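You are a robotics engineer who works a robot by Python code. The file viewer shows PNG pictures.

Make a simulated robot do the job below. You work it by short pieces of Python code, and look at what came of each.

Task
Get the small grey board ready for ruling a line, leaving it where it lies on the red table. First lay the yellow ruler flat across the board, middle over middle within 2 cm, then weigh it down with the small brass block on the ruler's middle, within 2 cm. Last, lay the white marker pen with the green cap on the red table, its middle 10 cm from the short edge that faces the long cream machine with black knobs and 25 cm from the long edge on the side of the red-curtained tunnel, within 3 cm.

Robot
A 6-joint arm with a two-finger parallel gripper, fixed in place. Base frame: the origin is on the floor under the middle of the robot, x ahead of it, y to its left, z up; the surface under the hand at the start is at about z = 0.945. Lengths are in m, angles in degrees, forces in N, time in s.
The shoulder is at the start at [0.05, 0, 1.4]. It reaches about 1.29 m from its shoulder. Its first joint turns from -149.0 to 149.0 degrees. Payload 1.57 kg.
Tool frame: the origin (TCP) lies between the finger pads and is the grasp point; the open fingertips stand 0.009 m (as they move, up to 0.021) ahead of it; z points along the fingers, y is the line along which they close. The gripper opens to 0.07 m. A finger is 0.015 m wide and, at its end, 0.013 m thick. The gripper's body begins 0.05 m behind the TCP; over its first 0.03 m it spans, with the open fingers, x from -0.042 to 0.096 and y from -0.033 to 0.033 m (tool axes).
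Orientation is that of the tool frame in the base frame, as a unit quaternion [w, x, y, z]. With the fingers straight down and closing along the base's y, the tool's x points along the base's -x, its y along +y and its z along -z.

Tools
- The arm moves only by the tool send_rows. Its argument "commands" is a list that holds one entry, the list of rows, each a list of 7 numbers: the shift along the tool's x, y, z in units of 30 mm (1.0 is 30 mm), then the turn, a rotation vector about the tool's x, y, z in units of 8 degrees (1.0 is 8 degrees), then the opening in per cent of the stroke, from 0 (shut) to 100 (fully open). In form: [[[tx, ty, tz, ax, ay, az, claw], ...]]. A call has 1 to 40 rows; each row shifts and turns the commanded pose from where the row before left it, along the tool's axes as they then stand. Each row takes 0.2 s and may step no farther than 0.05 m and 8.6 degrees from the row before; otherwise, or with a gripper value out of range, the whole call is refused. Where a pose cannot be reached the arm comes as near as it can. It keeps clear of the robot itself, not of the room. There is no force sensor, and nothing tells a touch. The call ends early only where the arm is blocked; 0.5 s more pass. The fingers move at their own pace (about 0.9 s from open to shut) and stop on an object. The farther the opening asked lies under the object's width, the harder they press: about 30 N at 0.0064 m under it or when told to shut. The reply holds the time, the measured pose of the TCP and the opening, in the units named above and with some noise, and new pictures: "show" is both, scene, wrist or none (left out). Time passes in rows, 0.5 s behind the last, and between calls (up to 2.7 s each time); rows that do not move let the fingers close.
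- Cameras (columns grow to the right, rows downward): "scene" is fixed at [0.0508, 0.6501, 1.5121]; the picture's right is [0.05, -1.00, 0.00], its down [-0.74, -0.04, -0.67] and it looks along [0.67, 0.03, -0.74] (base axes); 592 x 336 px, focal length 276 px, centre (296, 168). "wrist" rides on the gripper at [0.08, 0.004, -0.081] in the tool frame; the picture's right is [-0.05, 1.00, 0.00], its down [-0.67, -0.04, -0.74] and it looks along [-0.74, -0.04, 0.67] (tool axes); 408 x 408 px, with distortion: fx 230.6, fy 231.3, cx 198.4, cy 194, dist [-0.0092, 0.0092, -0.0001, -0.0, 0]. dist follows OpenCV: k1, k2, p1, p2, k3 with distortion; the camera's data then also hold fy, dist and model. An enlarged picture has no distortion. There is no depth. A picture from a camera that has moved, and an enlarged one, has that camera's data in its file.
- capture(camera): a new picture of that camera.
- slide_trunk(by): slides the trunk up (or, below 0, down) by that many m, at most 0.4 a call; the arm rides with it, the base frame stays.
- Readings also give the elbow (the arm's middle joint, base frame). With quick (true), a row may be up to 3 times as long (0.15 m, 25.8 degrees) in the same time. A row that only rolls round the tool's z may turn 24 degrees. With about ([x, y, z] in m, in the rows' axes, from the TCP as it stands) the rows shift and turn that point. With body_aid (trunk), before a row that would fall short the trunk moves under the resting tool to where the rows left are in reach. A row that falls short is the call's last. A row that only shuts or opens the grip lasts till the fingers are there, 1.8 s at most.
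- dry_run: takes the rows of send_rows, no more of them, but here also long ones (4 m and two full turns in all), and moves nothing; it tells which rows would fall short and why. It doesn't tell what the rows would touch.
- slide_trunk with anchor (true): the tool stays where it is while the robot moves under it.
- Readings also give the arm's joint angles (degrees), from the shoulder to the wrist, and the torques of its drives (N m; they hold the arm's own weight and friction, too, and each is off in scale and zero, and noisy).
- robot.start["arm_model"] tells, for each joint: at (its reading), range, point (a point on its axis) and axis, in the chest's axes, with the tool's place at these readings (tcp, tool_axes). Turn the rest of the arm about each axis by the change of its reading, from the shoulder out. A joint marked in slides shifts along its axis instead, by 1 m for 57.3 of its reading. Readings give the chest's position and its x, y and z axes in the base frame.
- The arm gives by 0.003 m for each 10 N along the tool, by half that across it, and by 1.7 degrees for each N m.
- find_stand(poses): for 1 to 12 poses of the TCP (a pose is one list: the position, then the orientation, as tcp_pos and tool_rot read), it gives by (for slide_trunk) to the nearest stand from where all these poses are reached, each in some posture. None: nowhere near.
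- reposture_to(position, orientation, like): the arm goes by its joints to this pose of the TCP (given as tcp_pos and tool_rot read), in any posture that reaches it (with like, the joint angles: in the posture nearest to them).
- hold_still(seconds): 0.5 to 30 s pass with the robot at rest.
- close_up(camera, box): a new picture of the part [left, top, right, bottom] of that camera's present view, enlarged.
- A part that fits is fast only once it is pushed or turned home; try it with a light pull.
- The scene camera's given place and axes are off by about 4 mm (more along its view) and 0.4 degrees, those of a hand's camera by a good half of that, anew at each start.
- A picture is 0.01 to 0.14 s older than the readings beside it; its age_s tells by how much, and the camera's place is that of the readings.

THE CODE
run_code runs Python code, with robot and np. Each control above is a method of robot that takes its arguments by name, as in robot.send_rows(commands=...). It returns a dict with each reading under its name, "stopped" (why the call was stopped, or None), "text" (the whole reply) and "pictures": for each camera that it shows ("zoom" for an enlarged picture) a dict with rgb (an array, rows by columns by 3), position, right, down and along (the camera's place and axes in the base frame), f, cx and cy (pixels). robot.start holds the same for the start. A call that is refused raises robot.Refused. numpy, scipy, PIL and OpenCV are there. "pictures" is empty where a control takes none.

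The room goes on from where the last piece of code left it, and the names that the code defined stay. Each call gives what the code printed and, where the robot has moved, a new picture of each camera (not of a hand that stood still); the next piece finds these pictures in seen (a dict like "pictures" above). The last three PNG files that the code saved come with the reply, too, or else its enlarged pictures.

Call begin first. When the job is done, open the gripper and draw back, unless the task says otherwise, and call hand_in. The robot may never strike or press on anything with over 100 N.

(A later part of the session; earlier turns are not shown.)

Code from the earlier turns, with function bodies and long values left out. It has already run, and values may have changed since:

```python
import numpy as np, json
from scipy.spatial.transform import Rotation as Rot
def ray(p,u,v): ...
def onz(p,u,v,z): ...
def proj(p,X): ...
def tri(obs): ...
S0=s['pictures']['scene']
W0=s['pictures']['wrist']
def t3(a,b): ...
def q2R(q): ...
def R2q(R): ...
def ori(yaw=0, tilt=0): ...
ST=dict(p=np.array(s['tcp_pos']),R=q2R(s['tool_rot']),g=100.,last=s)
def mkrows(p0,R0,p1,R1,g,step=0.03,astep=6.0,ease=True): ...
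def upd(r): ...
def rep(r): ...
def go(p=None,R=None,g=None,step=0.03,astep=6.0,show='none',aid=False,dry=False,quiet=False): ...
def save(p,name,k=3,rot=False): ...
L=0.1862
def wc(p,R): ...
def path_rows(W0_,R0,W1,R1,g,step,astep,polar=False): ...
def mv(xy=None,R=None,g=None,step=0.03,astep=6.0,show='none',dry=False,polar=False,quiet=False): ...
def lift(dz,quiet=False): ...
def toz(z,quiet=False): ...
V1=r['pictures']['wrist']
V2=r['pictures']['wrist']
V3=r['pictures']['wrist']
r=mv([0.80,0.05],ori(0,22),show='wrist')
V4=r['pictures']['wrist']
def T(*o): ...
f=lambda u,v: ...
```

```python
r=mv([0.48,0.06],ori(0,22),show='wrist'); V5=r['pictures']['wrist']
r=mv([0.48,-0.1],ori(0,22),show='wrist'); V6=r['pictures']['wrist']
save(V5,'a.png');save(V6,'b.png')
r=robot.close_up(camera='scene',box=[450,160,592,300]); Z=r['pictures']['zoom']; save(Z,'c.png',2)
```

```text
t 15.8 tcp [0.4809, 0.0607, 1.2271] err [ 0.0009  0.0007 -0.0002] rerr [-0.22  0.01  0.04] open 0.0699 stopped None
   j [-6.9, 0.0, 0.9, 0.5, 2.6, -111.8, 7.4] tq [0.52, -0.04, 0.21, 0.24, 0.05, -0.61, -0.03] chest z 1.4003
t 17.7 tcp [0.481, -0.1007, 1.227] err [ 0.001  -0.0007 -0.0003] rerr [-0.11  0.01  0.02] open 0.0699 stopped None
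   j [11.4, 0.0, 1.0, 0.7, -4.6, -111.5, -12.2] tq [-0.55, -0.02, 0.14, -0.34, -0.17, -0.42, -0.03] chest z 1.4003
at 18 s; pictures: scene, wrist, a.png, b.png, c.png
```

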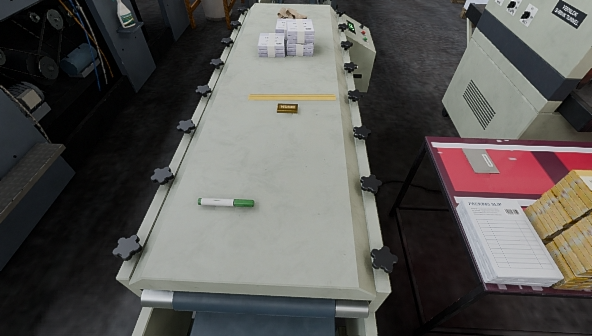

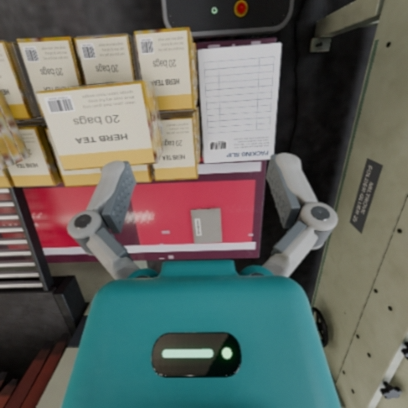

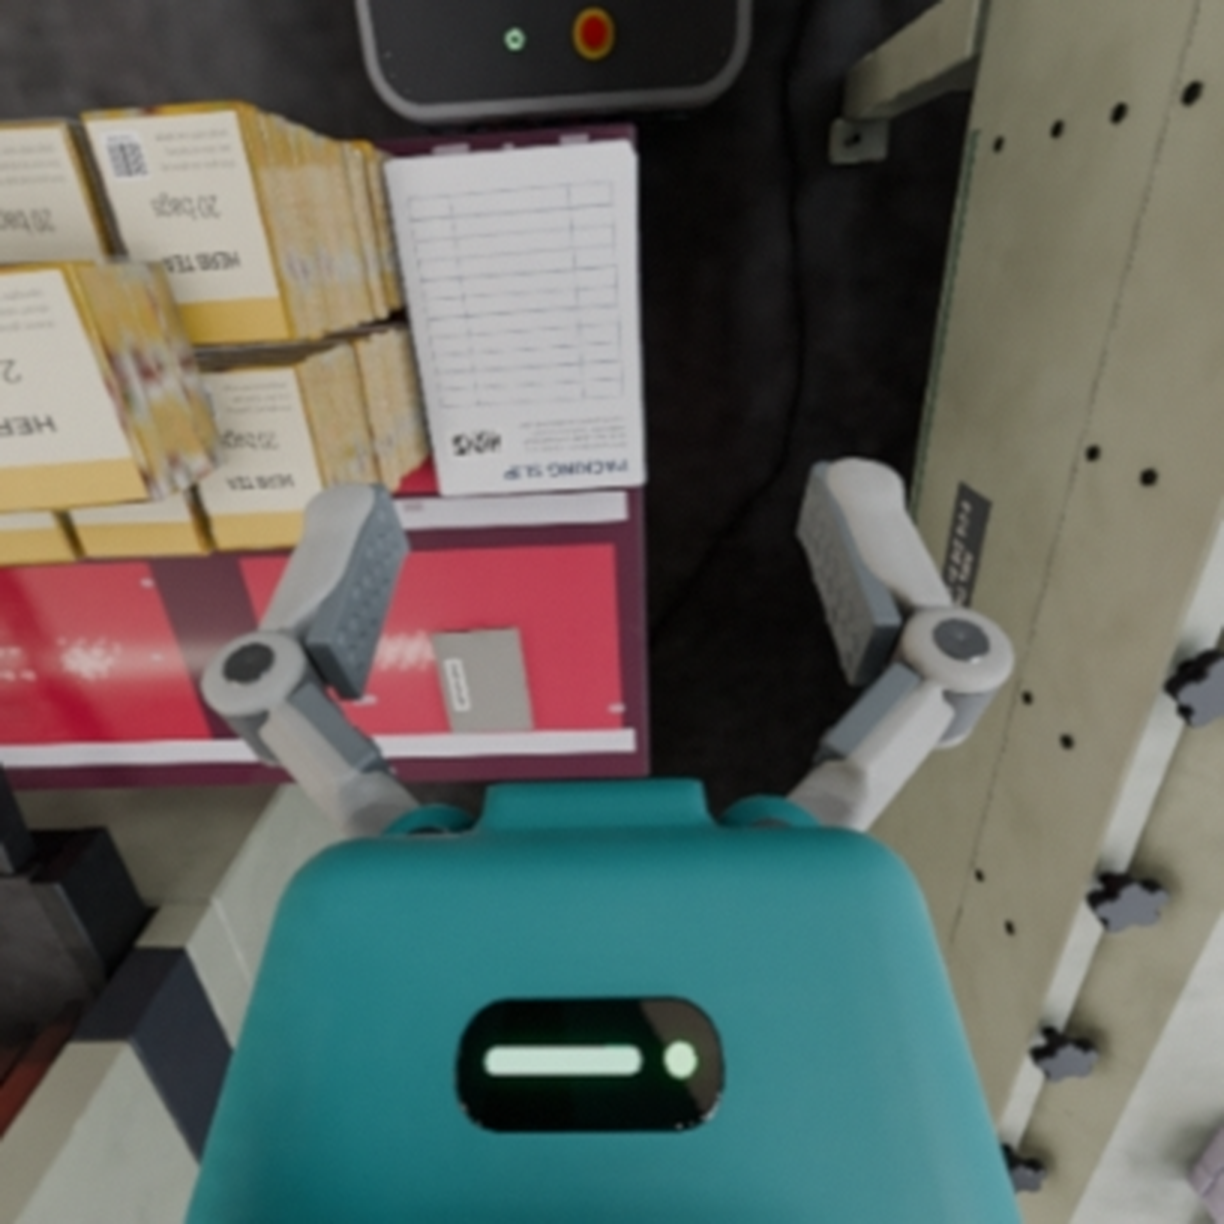

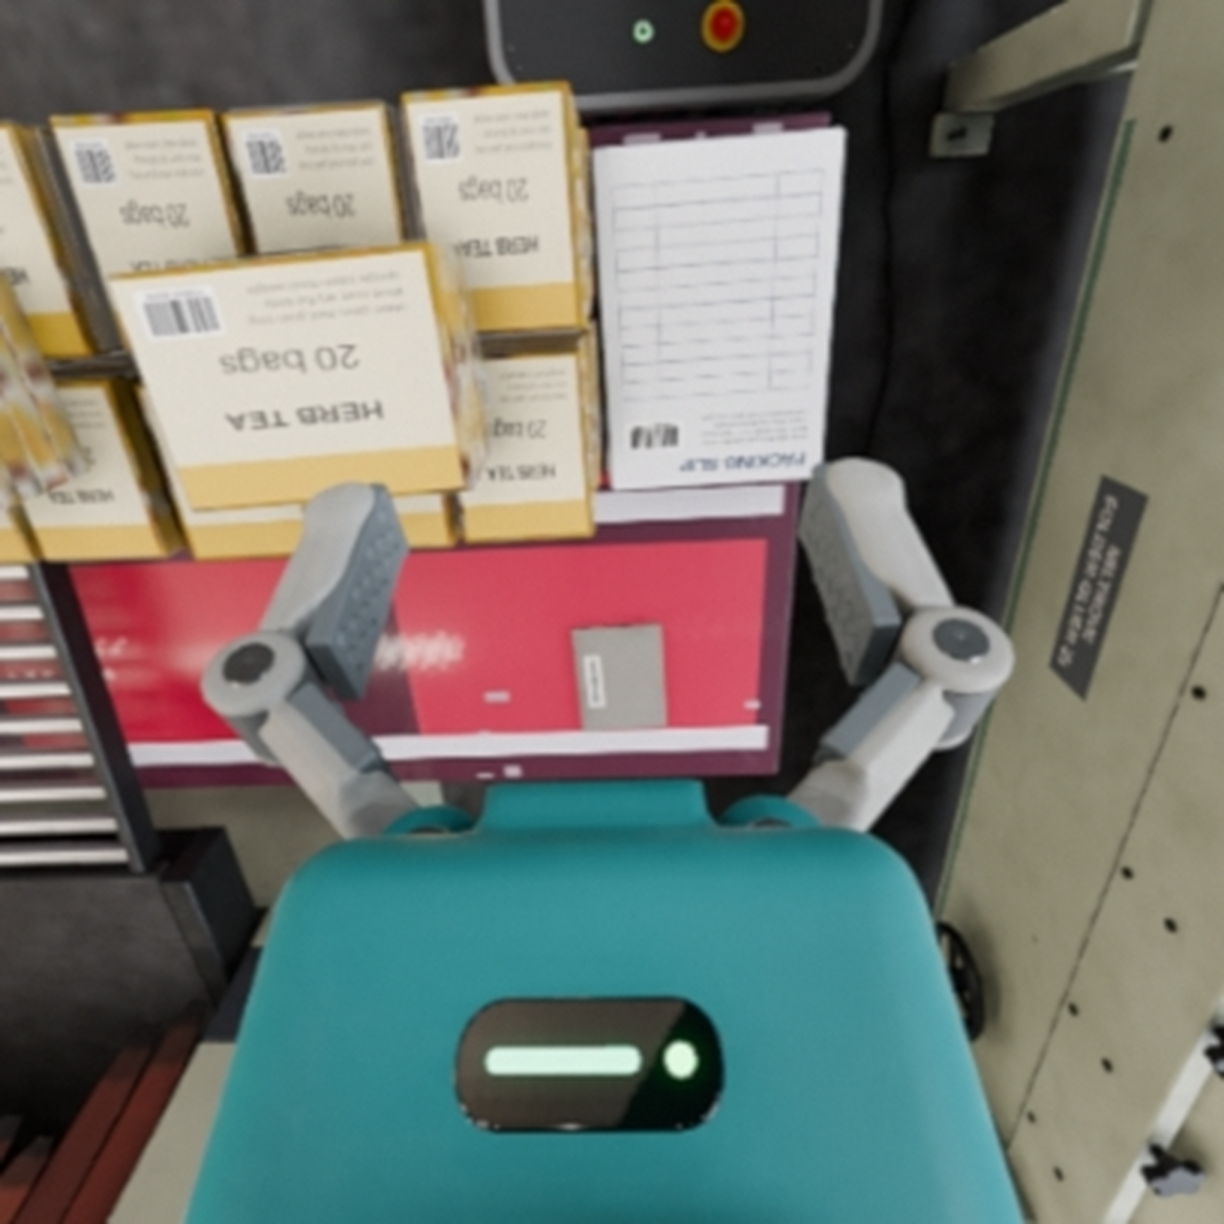

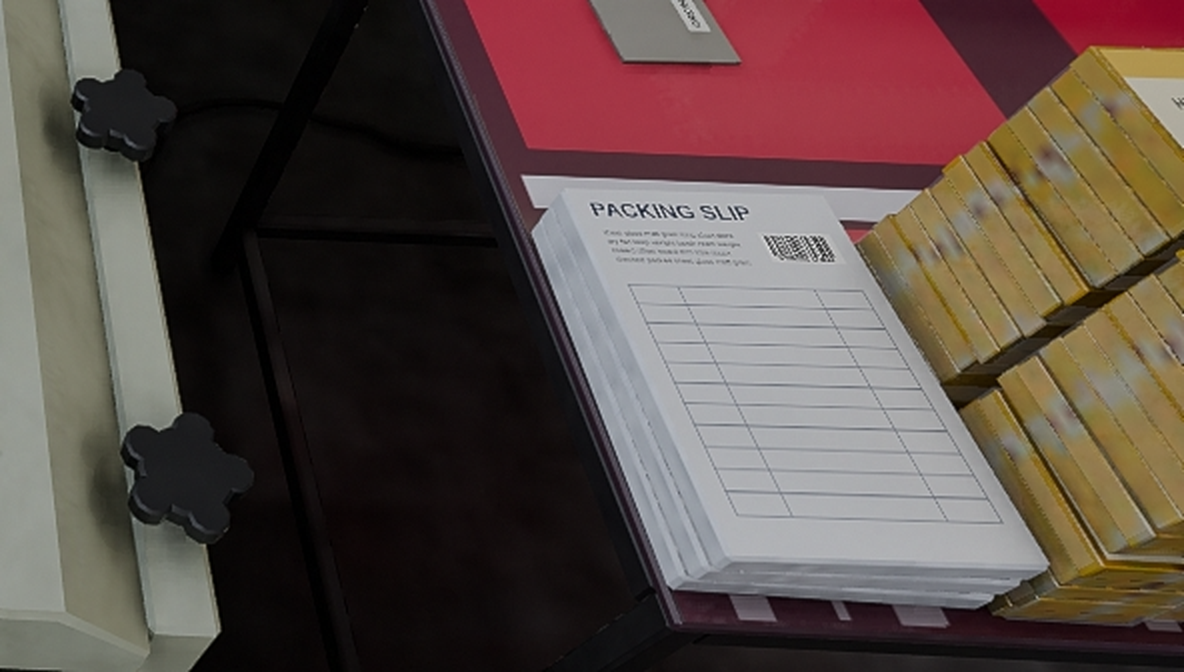

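```python
print('tea near top',T((V5,248,102),(V6,570,82)))
print('tea mid top',T((V5,294,338),(V6,583,325)))
print('tea far top',T((V6,592,535),(V3,765,277),(V2,303,305)))
print('paper near',T((V5,634,141),(V6,845,128)))
print('table near',T((V5,637,125),(V6,830,113)))
print('toppack',T((V5,146,497),(V6,464,486)))
for u,v in [(600,320),(590,130),(600,480)]:
    print([onz(V6,u/3,v/3,z) for z in (0.72,0.8,0.85,0.9)])
r=mv([0.62,0.62],ori(0,20),polar=True,show='both'); V7=r['pictures']['wrist']; S1=r['pictures']['scene']
save(V7,'a.png'); save(S1,'b.png')
```

```text
tea near top (array([ 0.3657, -0.1137,  0.9252]), [0.0005, 0.0005])
tea mid top (array([ 0.4755, -0.1135,  0.9347]), [0.0003, 0.0003])
tea far top (array([ 0.5979, -0.115 ,  0.9324]), [0.0006, 0.001, 0.0006])
paper near (array([0.368, 0.083, 0.708]), [0.0006, 0.0006])
table near (array([0.3499, 0.0876, 0.6453]), [0.0006, 0.0006])
toppack (array([ 0.5389, -0.1725,  1.0102]), [0.0004, 0.0004])
[array([ 0.4934, -0.1084,  0.72  ]), array([ 0.4858, -0.1068,  0.8   ]), array([ 0.4811, -0.1058,  0.85  ]), array([ 0.4764, -0.1048,  0.9   ])]
[array([ 0.3599, -0.1095,  0.72  ]), array([ 0.3698, -0.1078,  0.8   ]), array([ 0.376 , -0.1067,  0.85  ]), array([ 0.3821, -0.1056,  0.9   ])]
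[array([ 0.6312, -0.1149,  0.72  ]), array([ 0.6056, -0.1125,  0.8   ]), array([ 0.5896, -0.111 ,  0.85  ]), array([ 0.5737, -0.1095,  0.9   ])]
t 24.8 tcp [0.6208, 0.6189, 1.2239] err [ 0.0008 -0.0011 -0.001 ] rerr [-0.21  0.04  0.15] open 0.0699 stopped None
   j [-44.3, 0.0, 11.8, 11.5, 14.1, -104.5, 45.9] tq [-0.03, -0.01, -0.06, -0.38, 0.42, -0.41, 0.02] chest z 1.3996
at 25 s; pictures: scene, wrist, a.png, b.png
```

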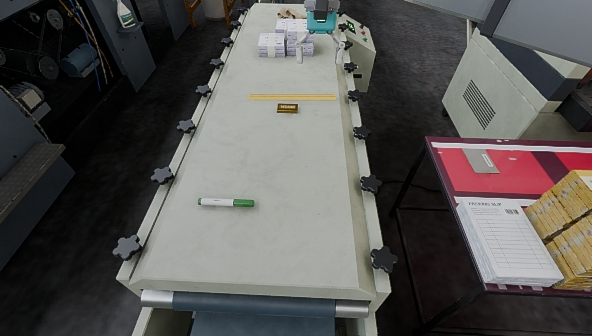

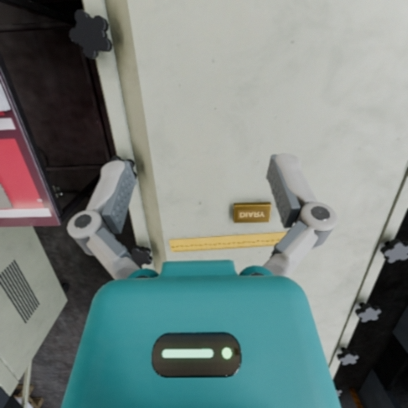

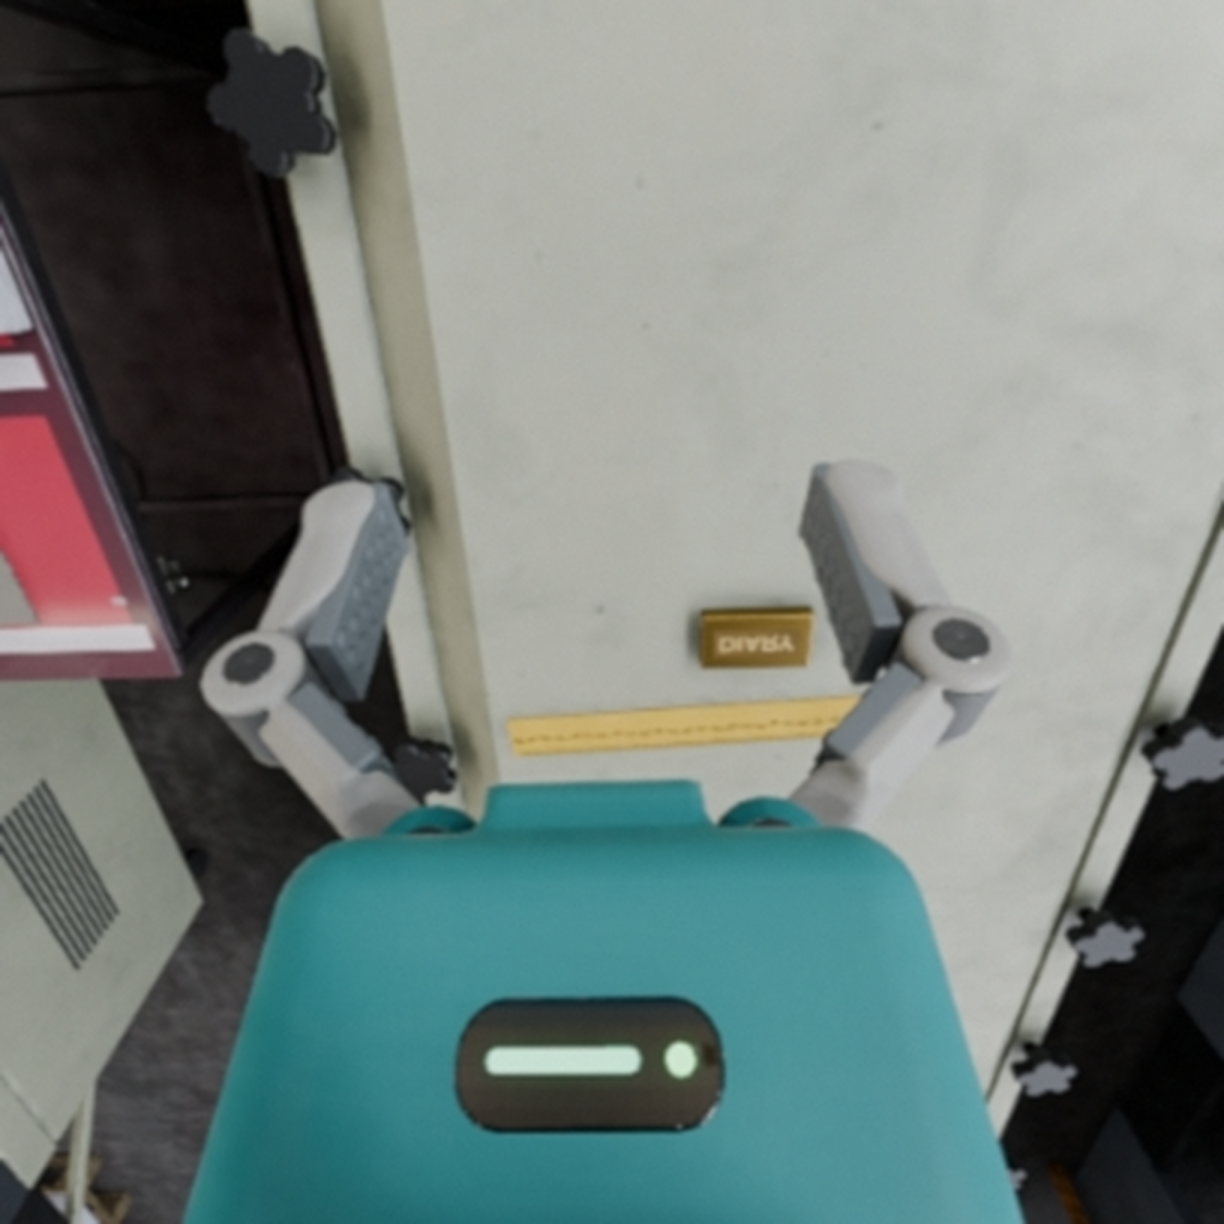

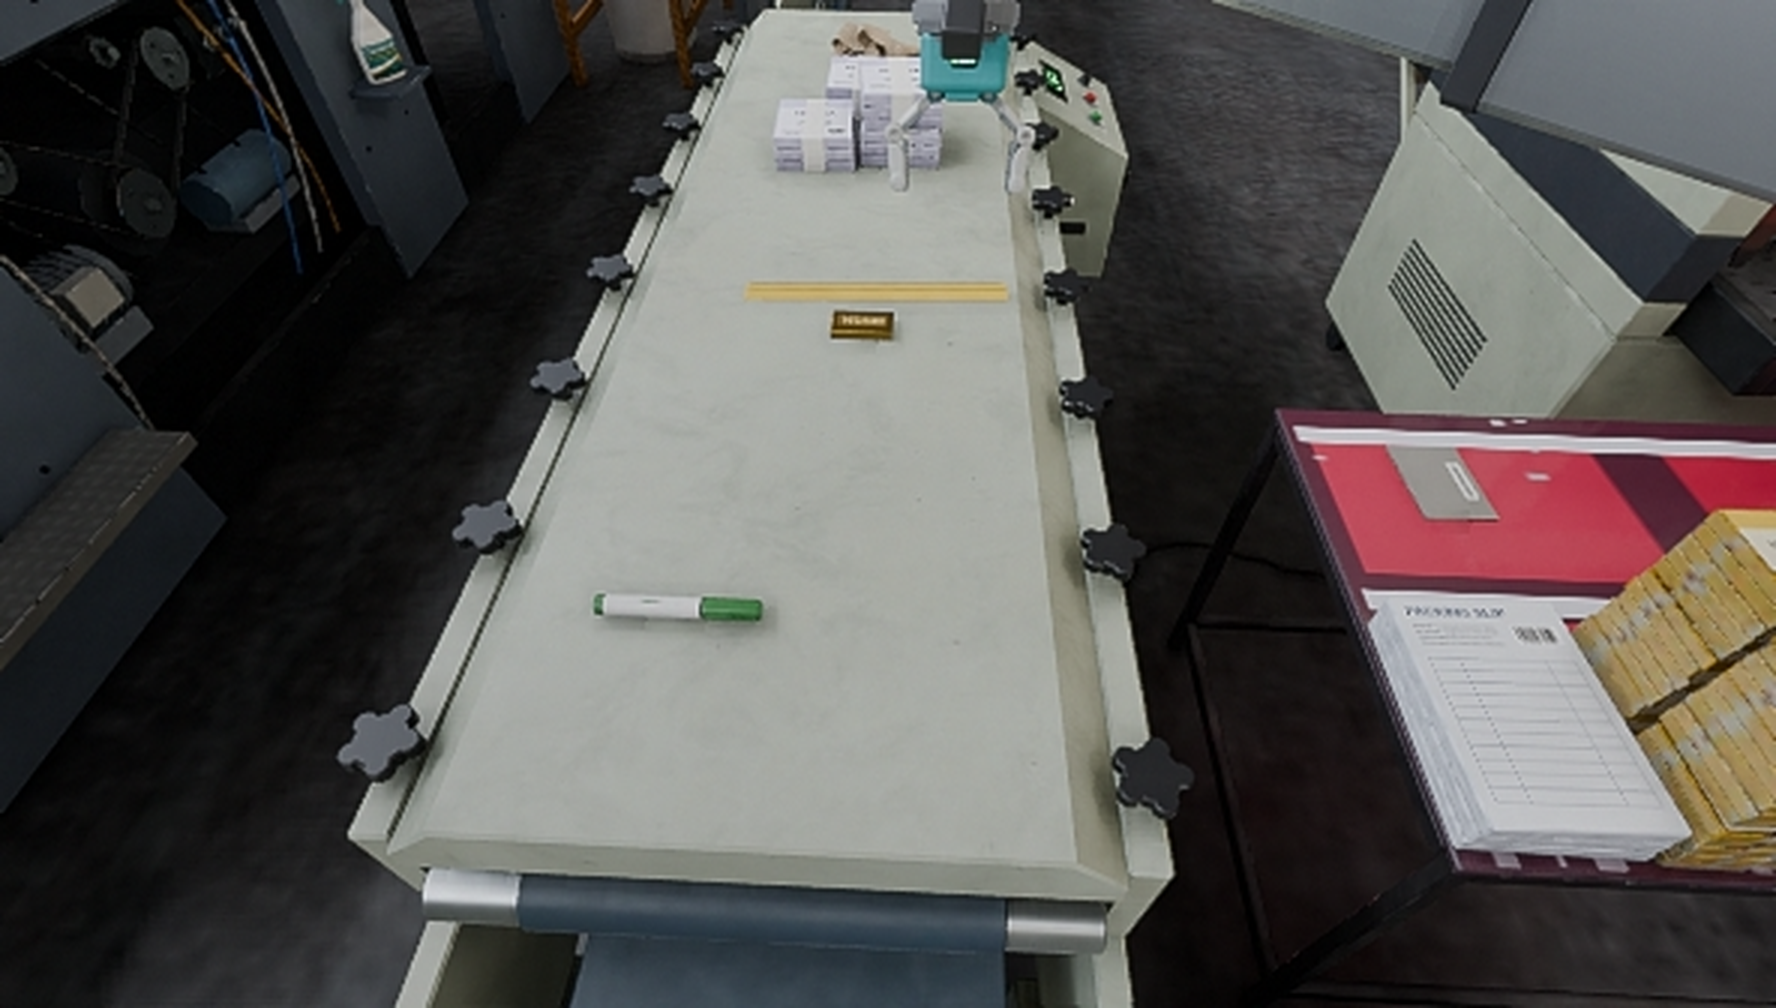

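```python
toz(1.08)
r=mv([0.76,0.68],ori(0,15),show='both'); V8=r['pictures']['wrist']; S2=r['pictures']['scene']
print(r['text'])
save(V8,'a.png'); save(S2,'b.png')
```

```text
t 26.9 tcp [0.621, 0.6199, 1.0803] err [ 0.001  -0.0001  0.0003] rerr [-0.09  0.04  0.13] open 0.0699 stopped None
   j [-44.3, 0.0, 11.8, 11.5, 14.2, -104.4, 46.0] tq [0.11, -0.03, 0.06, -0.06, 0.31, -0.24, -0.01] chest z 1.2555
t 29.1 tcp [0.7599, 0.6795, 1.0749] err [-0.0001 -0.0005 -0.0002] rerr [-0.04  0.17 -0.34] open 0.0699 stopped None
   j [-41.8, 0.0, 15.6, 15.3, 10.2, -101.3, 43.1] tq [0.06, 0.0, -0.32, -0.23, 0.22, -0.18, 0.0] chest z 1.2544
clock: 29.1
tcp_pos: [0.7599, 0.6795, 1.0749]
tool_rot: [-0.132, 0.003, 0.991, 0.0]
opening: 0.0699
joint angles: [-41.8, 0.0, 15.6, 15.3, 10.2, -101.3, 43.1]
joint torques: [0.06, 0.0, -0.32, -0.23, 0.22, -0.18, 0.0]
elbow: [0.7344, 0.6119, 1.2549]
joints allow a turn about the tool's z of: [130.0, -210.0]
trunk travel left (down, up): [-0.75, 0.22]
chest position: [-0.0002, 0.0003, 1.2544]
chest axes: [[1.0, 0.0, -0.0001], [0.0, 1.0, -0.0001], [0.0001, 0.0001, 1.0]]
at 29 s; pictures: scene, wrist, a.png, b.png
```

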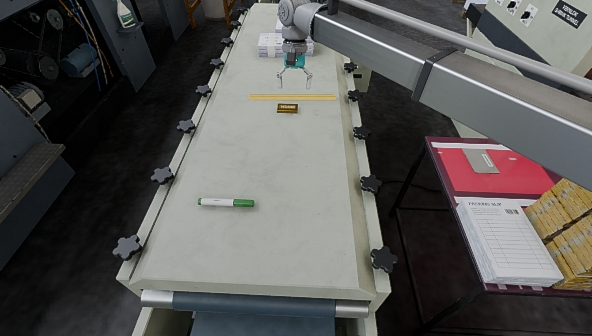

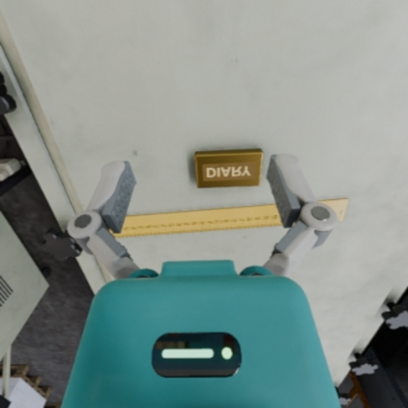

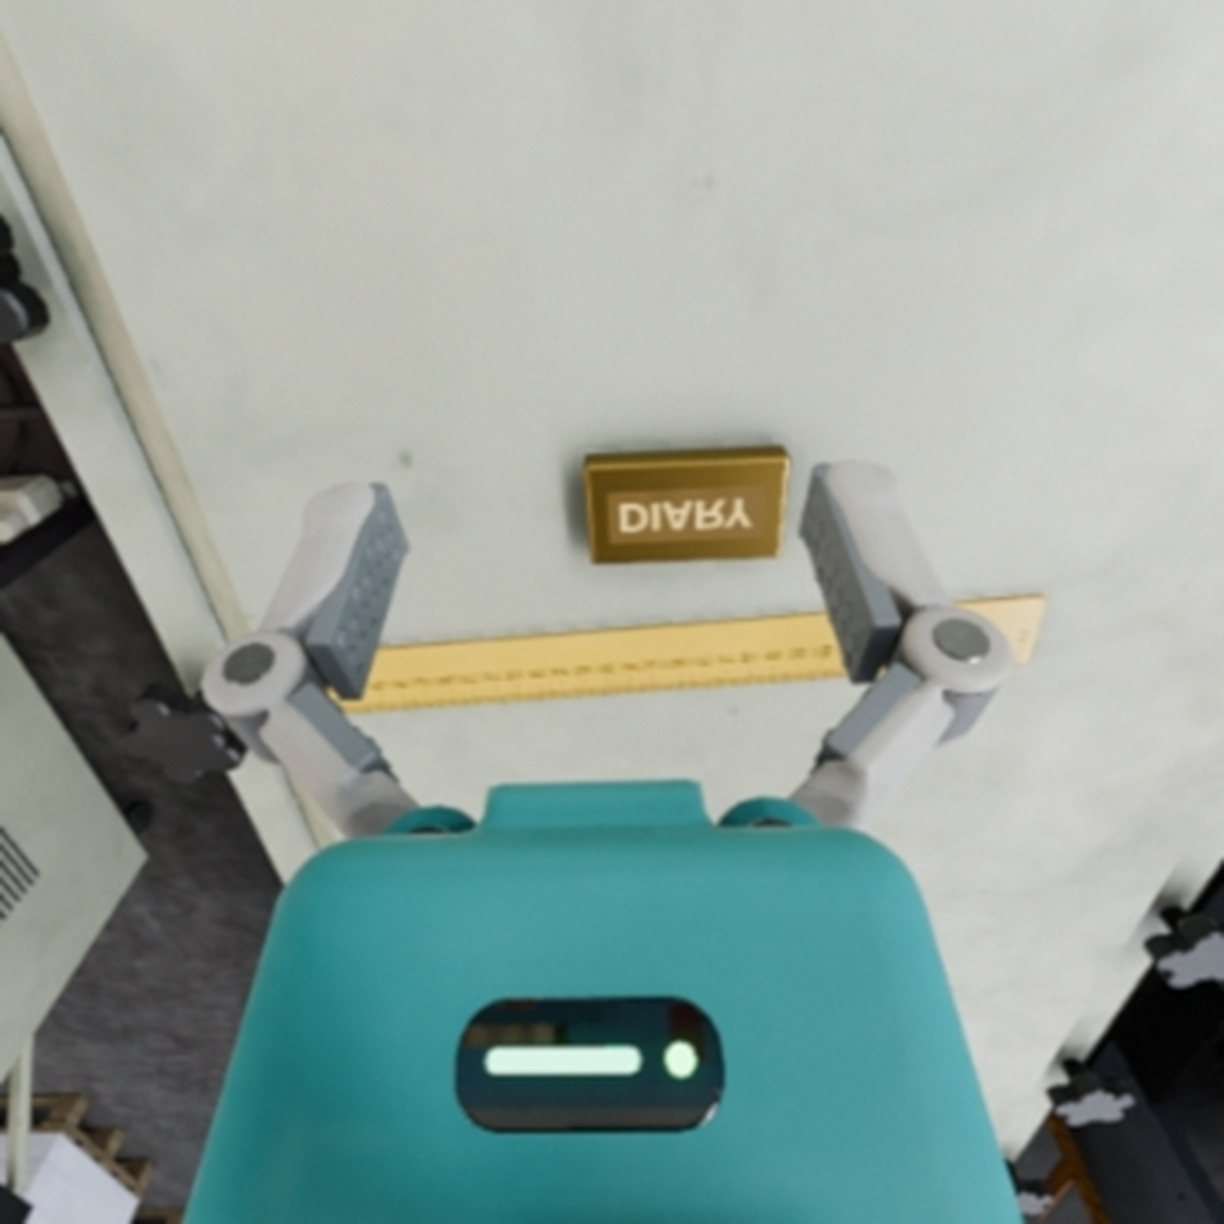

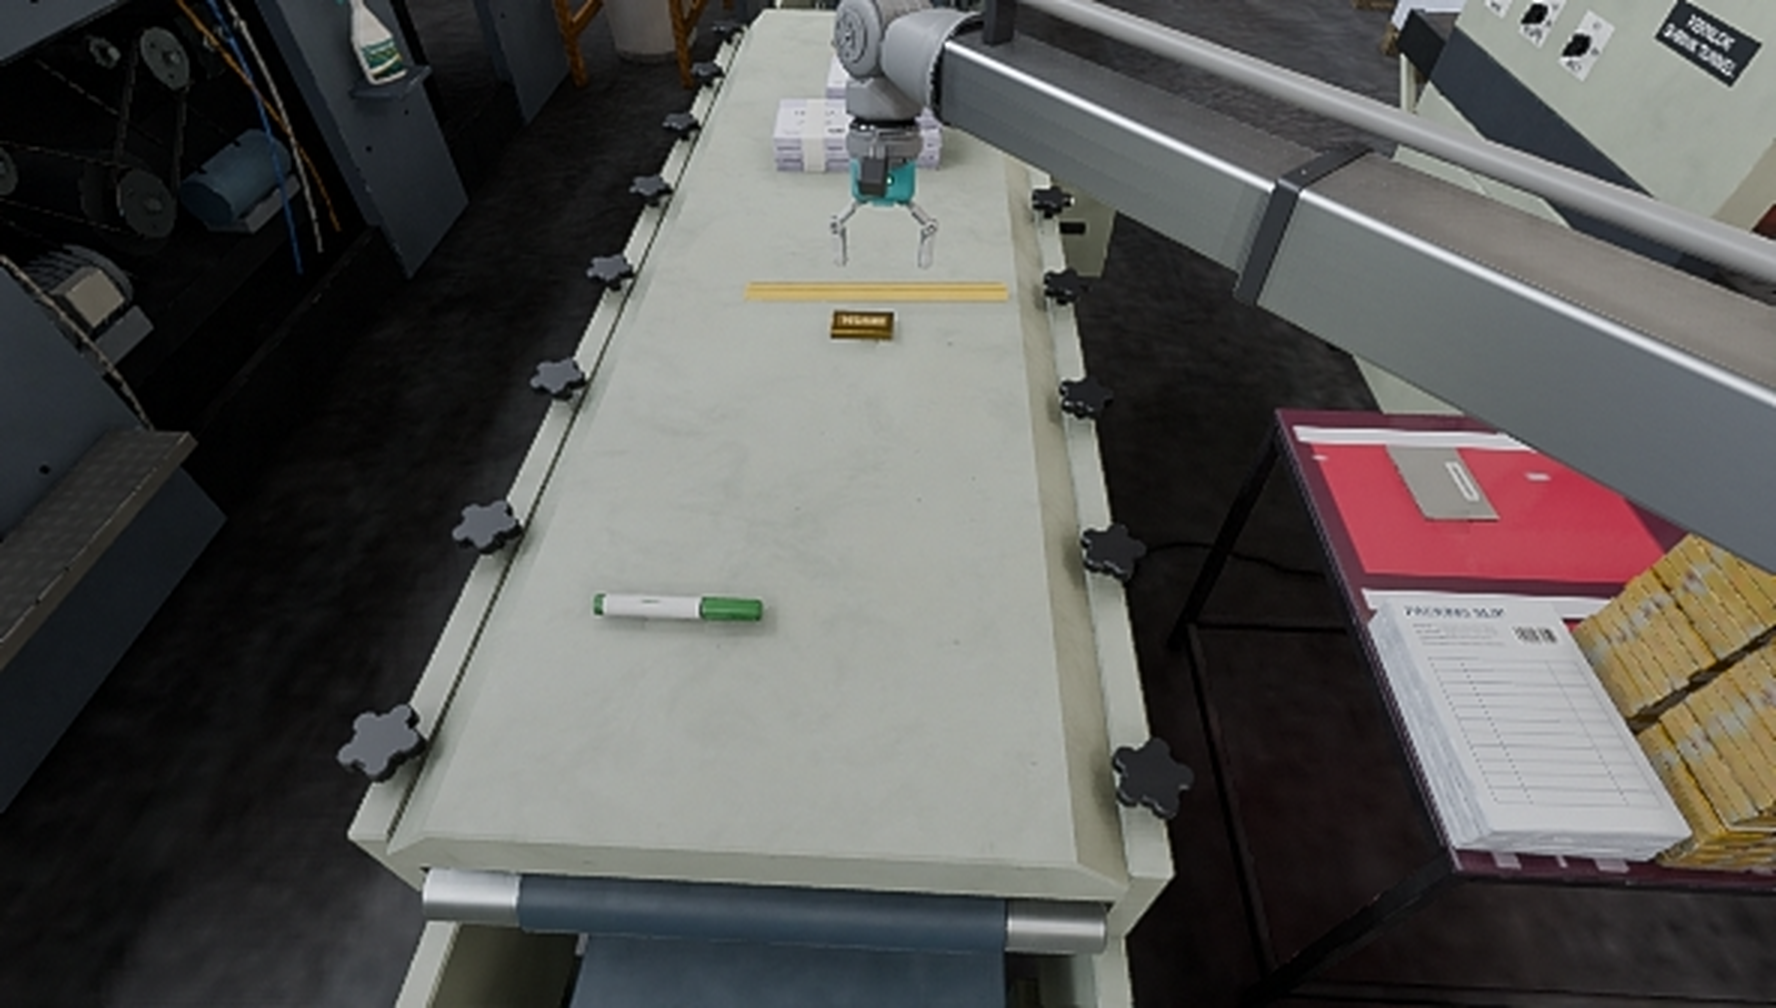

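```python
az=np.radians(41.8); er=np.array([np.cos(az),np.sin(az),0]); et=np.array([-np.sin(az),np.cos(az),0]); c0=np.array([0.05,0,1.2544])
def cs(u,v):
    o,d=ray(S2,u/3,v/3); o=o-c0
    # line in (t,z)
    return [(round(w,3),round(float(o[2]+d[2]*(w-o@et)/(d@et)),4),round(float(o@er+d@er*(w-o@et)/(d@et)),3)) for w in (0.045,0.035,0.025,-0.025,-0.035,-0.045)]
for n,uv in dict(nt=(1305,195),nt2=(1770,402),nb=(1262,306),nb2=(1770,567),ft=(1372,155),ft2=(1770,303),collar=(1240,297),rod=(1500,160)).items(): print(n,cs(*uv))
print('spot',T((V7,600,609),(V8,405,459),(W0,720,597)))
print('spot+scene',T((V7,600,609),(V8,405,459),(W0,720,597),(S0,950,343)))
print('blk far l',T((V7,703,668),(V8,592,563)))
print('blk far r',T((V7,807,665),(V8,779,557)))
print('ruler r near',T((V8,1046,595),(S0,745,299)))
print('ruler l',T((V7,508,718),(W0,635,664),(S0,1008,299)))
```

```text
nt [(0.045, 0.0381, 0.619), (0.035, 0.0331, 0.624), (0.025, 0.0281, 0.628), (-0.025, 0.0031, 0.649), (-0.035, -0.0019, 0.653), (-0.045, -0.0069, 0.658)]
nt2 [(0.045, 0.0355, 0.407), (0.035, 0.0304, 0.406), (0.025, 0.0254, 0.406), (-0.025, 0.0001, 0.402), (-0.035, -0.005, 0.402), (-0.045, -0.01, 0.401)]
nb [(0.045, -0.032, 0.619), (0.035, -0.0386, 0.623), (0.025, -0.0452, 0.627), (-0.025, -0.0782, 0.648), (-0.035, -0.0848, 0.653), (-0.045, -0.0914, 0.657)]
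nb2 [(0.045, -0.0299, 0.363), (0.035, -0.0364, 0.361), (0.025, -0.0429, 0.36), (-0.025, -0.0757, 0.352), (-0.035, -0.0822, 0.35), (-0.045, -0.0888, 0.349)]
ft [(0.045, 0.0688, 0.595), (0.035, 0.0645, 0.599), (0.025, 0.0602, 0.603), (-0.025, 0.0387, 0.621), (-0.035, 0.0344, 0.625), (-0.045, 0.0301, 0.628)]
ft2 [(0.045, 0.0704, 0.43), (0.035, 0.0661, 0.43), (0.025, 0.0619, 0.43), (-0.025, 0.0406, 0.429), (-0.035, 0.0363, 0.429), (-0.045, 0.032, 0.429)]
collar [(0.045, -0.0335, 0.634), (0.035, -0.0401, 0.638), (0.025, -0.0468, 0.643), (-0.025, -0.0799, 0.666), (-0.035, -0.0865, 0.67), (-0.045, -0.0932, 0.675)]
rod [(0.045, 0.0859, 0.542), (0.035, 0.082, 0.545), (0.025, 0.0781, 0.547), (-0.025, 0.0586, 0.559), (-0.035, 0.0546, 0.562), (-0.045, 0.0507, 0.564)]
spot (array([0.7978, 0.6076, 0.9431]), [0.0001, 0.0009, 0.001])
spot+scene (array([0.7955, 0.6103, 0.9486]), [0.0026, 0.0017, 0.0043, 0.0074])
blk far l (array([0.8328, 0.6721, 0.962 ]), [0.0003, 0.0003])
blk far r (array([0.8402, 0.7411, 0.951 ]), [0.0003, 0.0003])
ruler r near (array([0.8696, 0.8536, 0.9465]), [0.0056, 0.0056])
ruler l (array([0.878 , 0.5438, 0.9512]), [0.0031, 0.0046, 0.0068])
at 29 s; pictures: none, as the robot has not moved
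```

```python
mv([0.86,0.70],ori(-90,15),dry=True)
r=mv([0.80,0.70],ori(-45,15),show='wrist'); V9=r['pictures']['wrist']
r=mv([0.87,0.76],ori(-90,15),show='wrist'); V10=r['pictures']['wrist']
r=mv([0.89,0.66],ori(-90,15),show='wrist'); V11=r['pictures']['wrist']
save(V9,'a.png');save(V10,'b.png');save(V11,'c.png')
```

```text
dry 17 [0.86   0.7    1.0751] every row is in reach
t 31.5 tcp [0.8001, 0.6988, 1.0757] err [ 0.0001 -0.0012  0.0006] rerr [ 0.2   0.23 -0.21] open 0.0699 stopped None
   j [-40.2, 0.0, 15.9, 15.6, 15.2, -91.3, 85.5] tq [0.24, -0.02, -0.03, -0.34, 0.37, 0.05, 0.04] chest z 1.2548
t 33.9 tcp [0.8722, 0.7591, 1.0753] err [ 0.0022 -0.0009  0.0002] rerr [0.03 0.08 0.01] open 0.0699 stopped None
   j [-40.9, 0.0, 17.5, 17.2, 11.6, -80.3, 129.8] tq [-0.01, 0.03, -0.42, -0.24, 0.19, 0.27, 0.05] chest z 1.2549
t 35.7 tcp [0.8908, 0.6589, 1.075] err [ 0.0008 -0.0011 -0.0001] rerr [-0.05  0.   -0.  ] open 0.0699 stopped None
   j [-36.0, 0.0, 16.2, 15.9, 12.2, -81.3, 125.1] tq [-0.57, -0.04, 0.22, 0.27, 0.23, 0.2, 0.02] chest z 1.2548
at 36 s; pictures: scene, wrist, a.png, b.png, c.png
```

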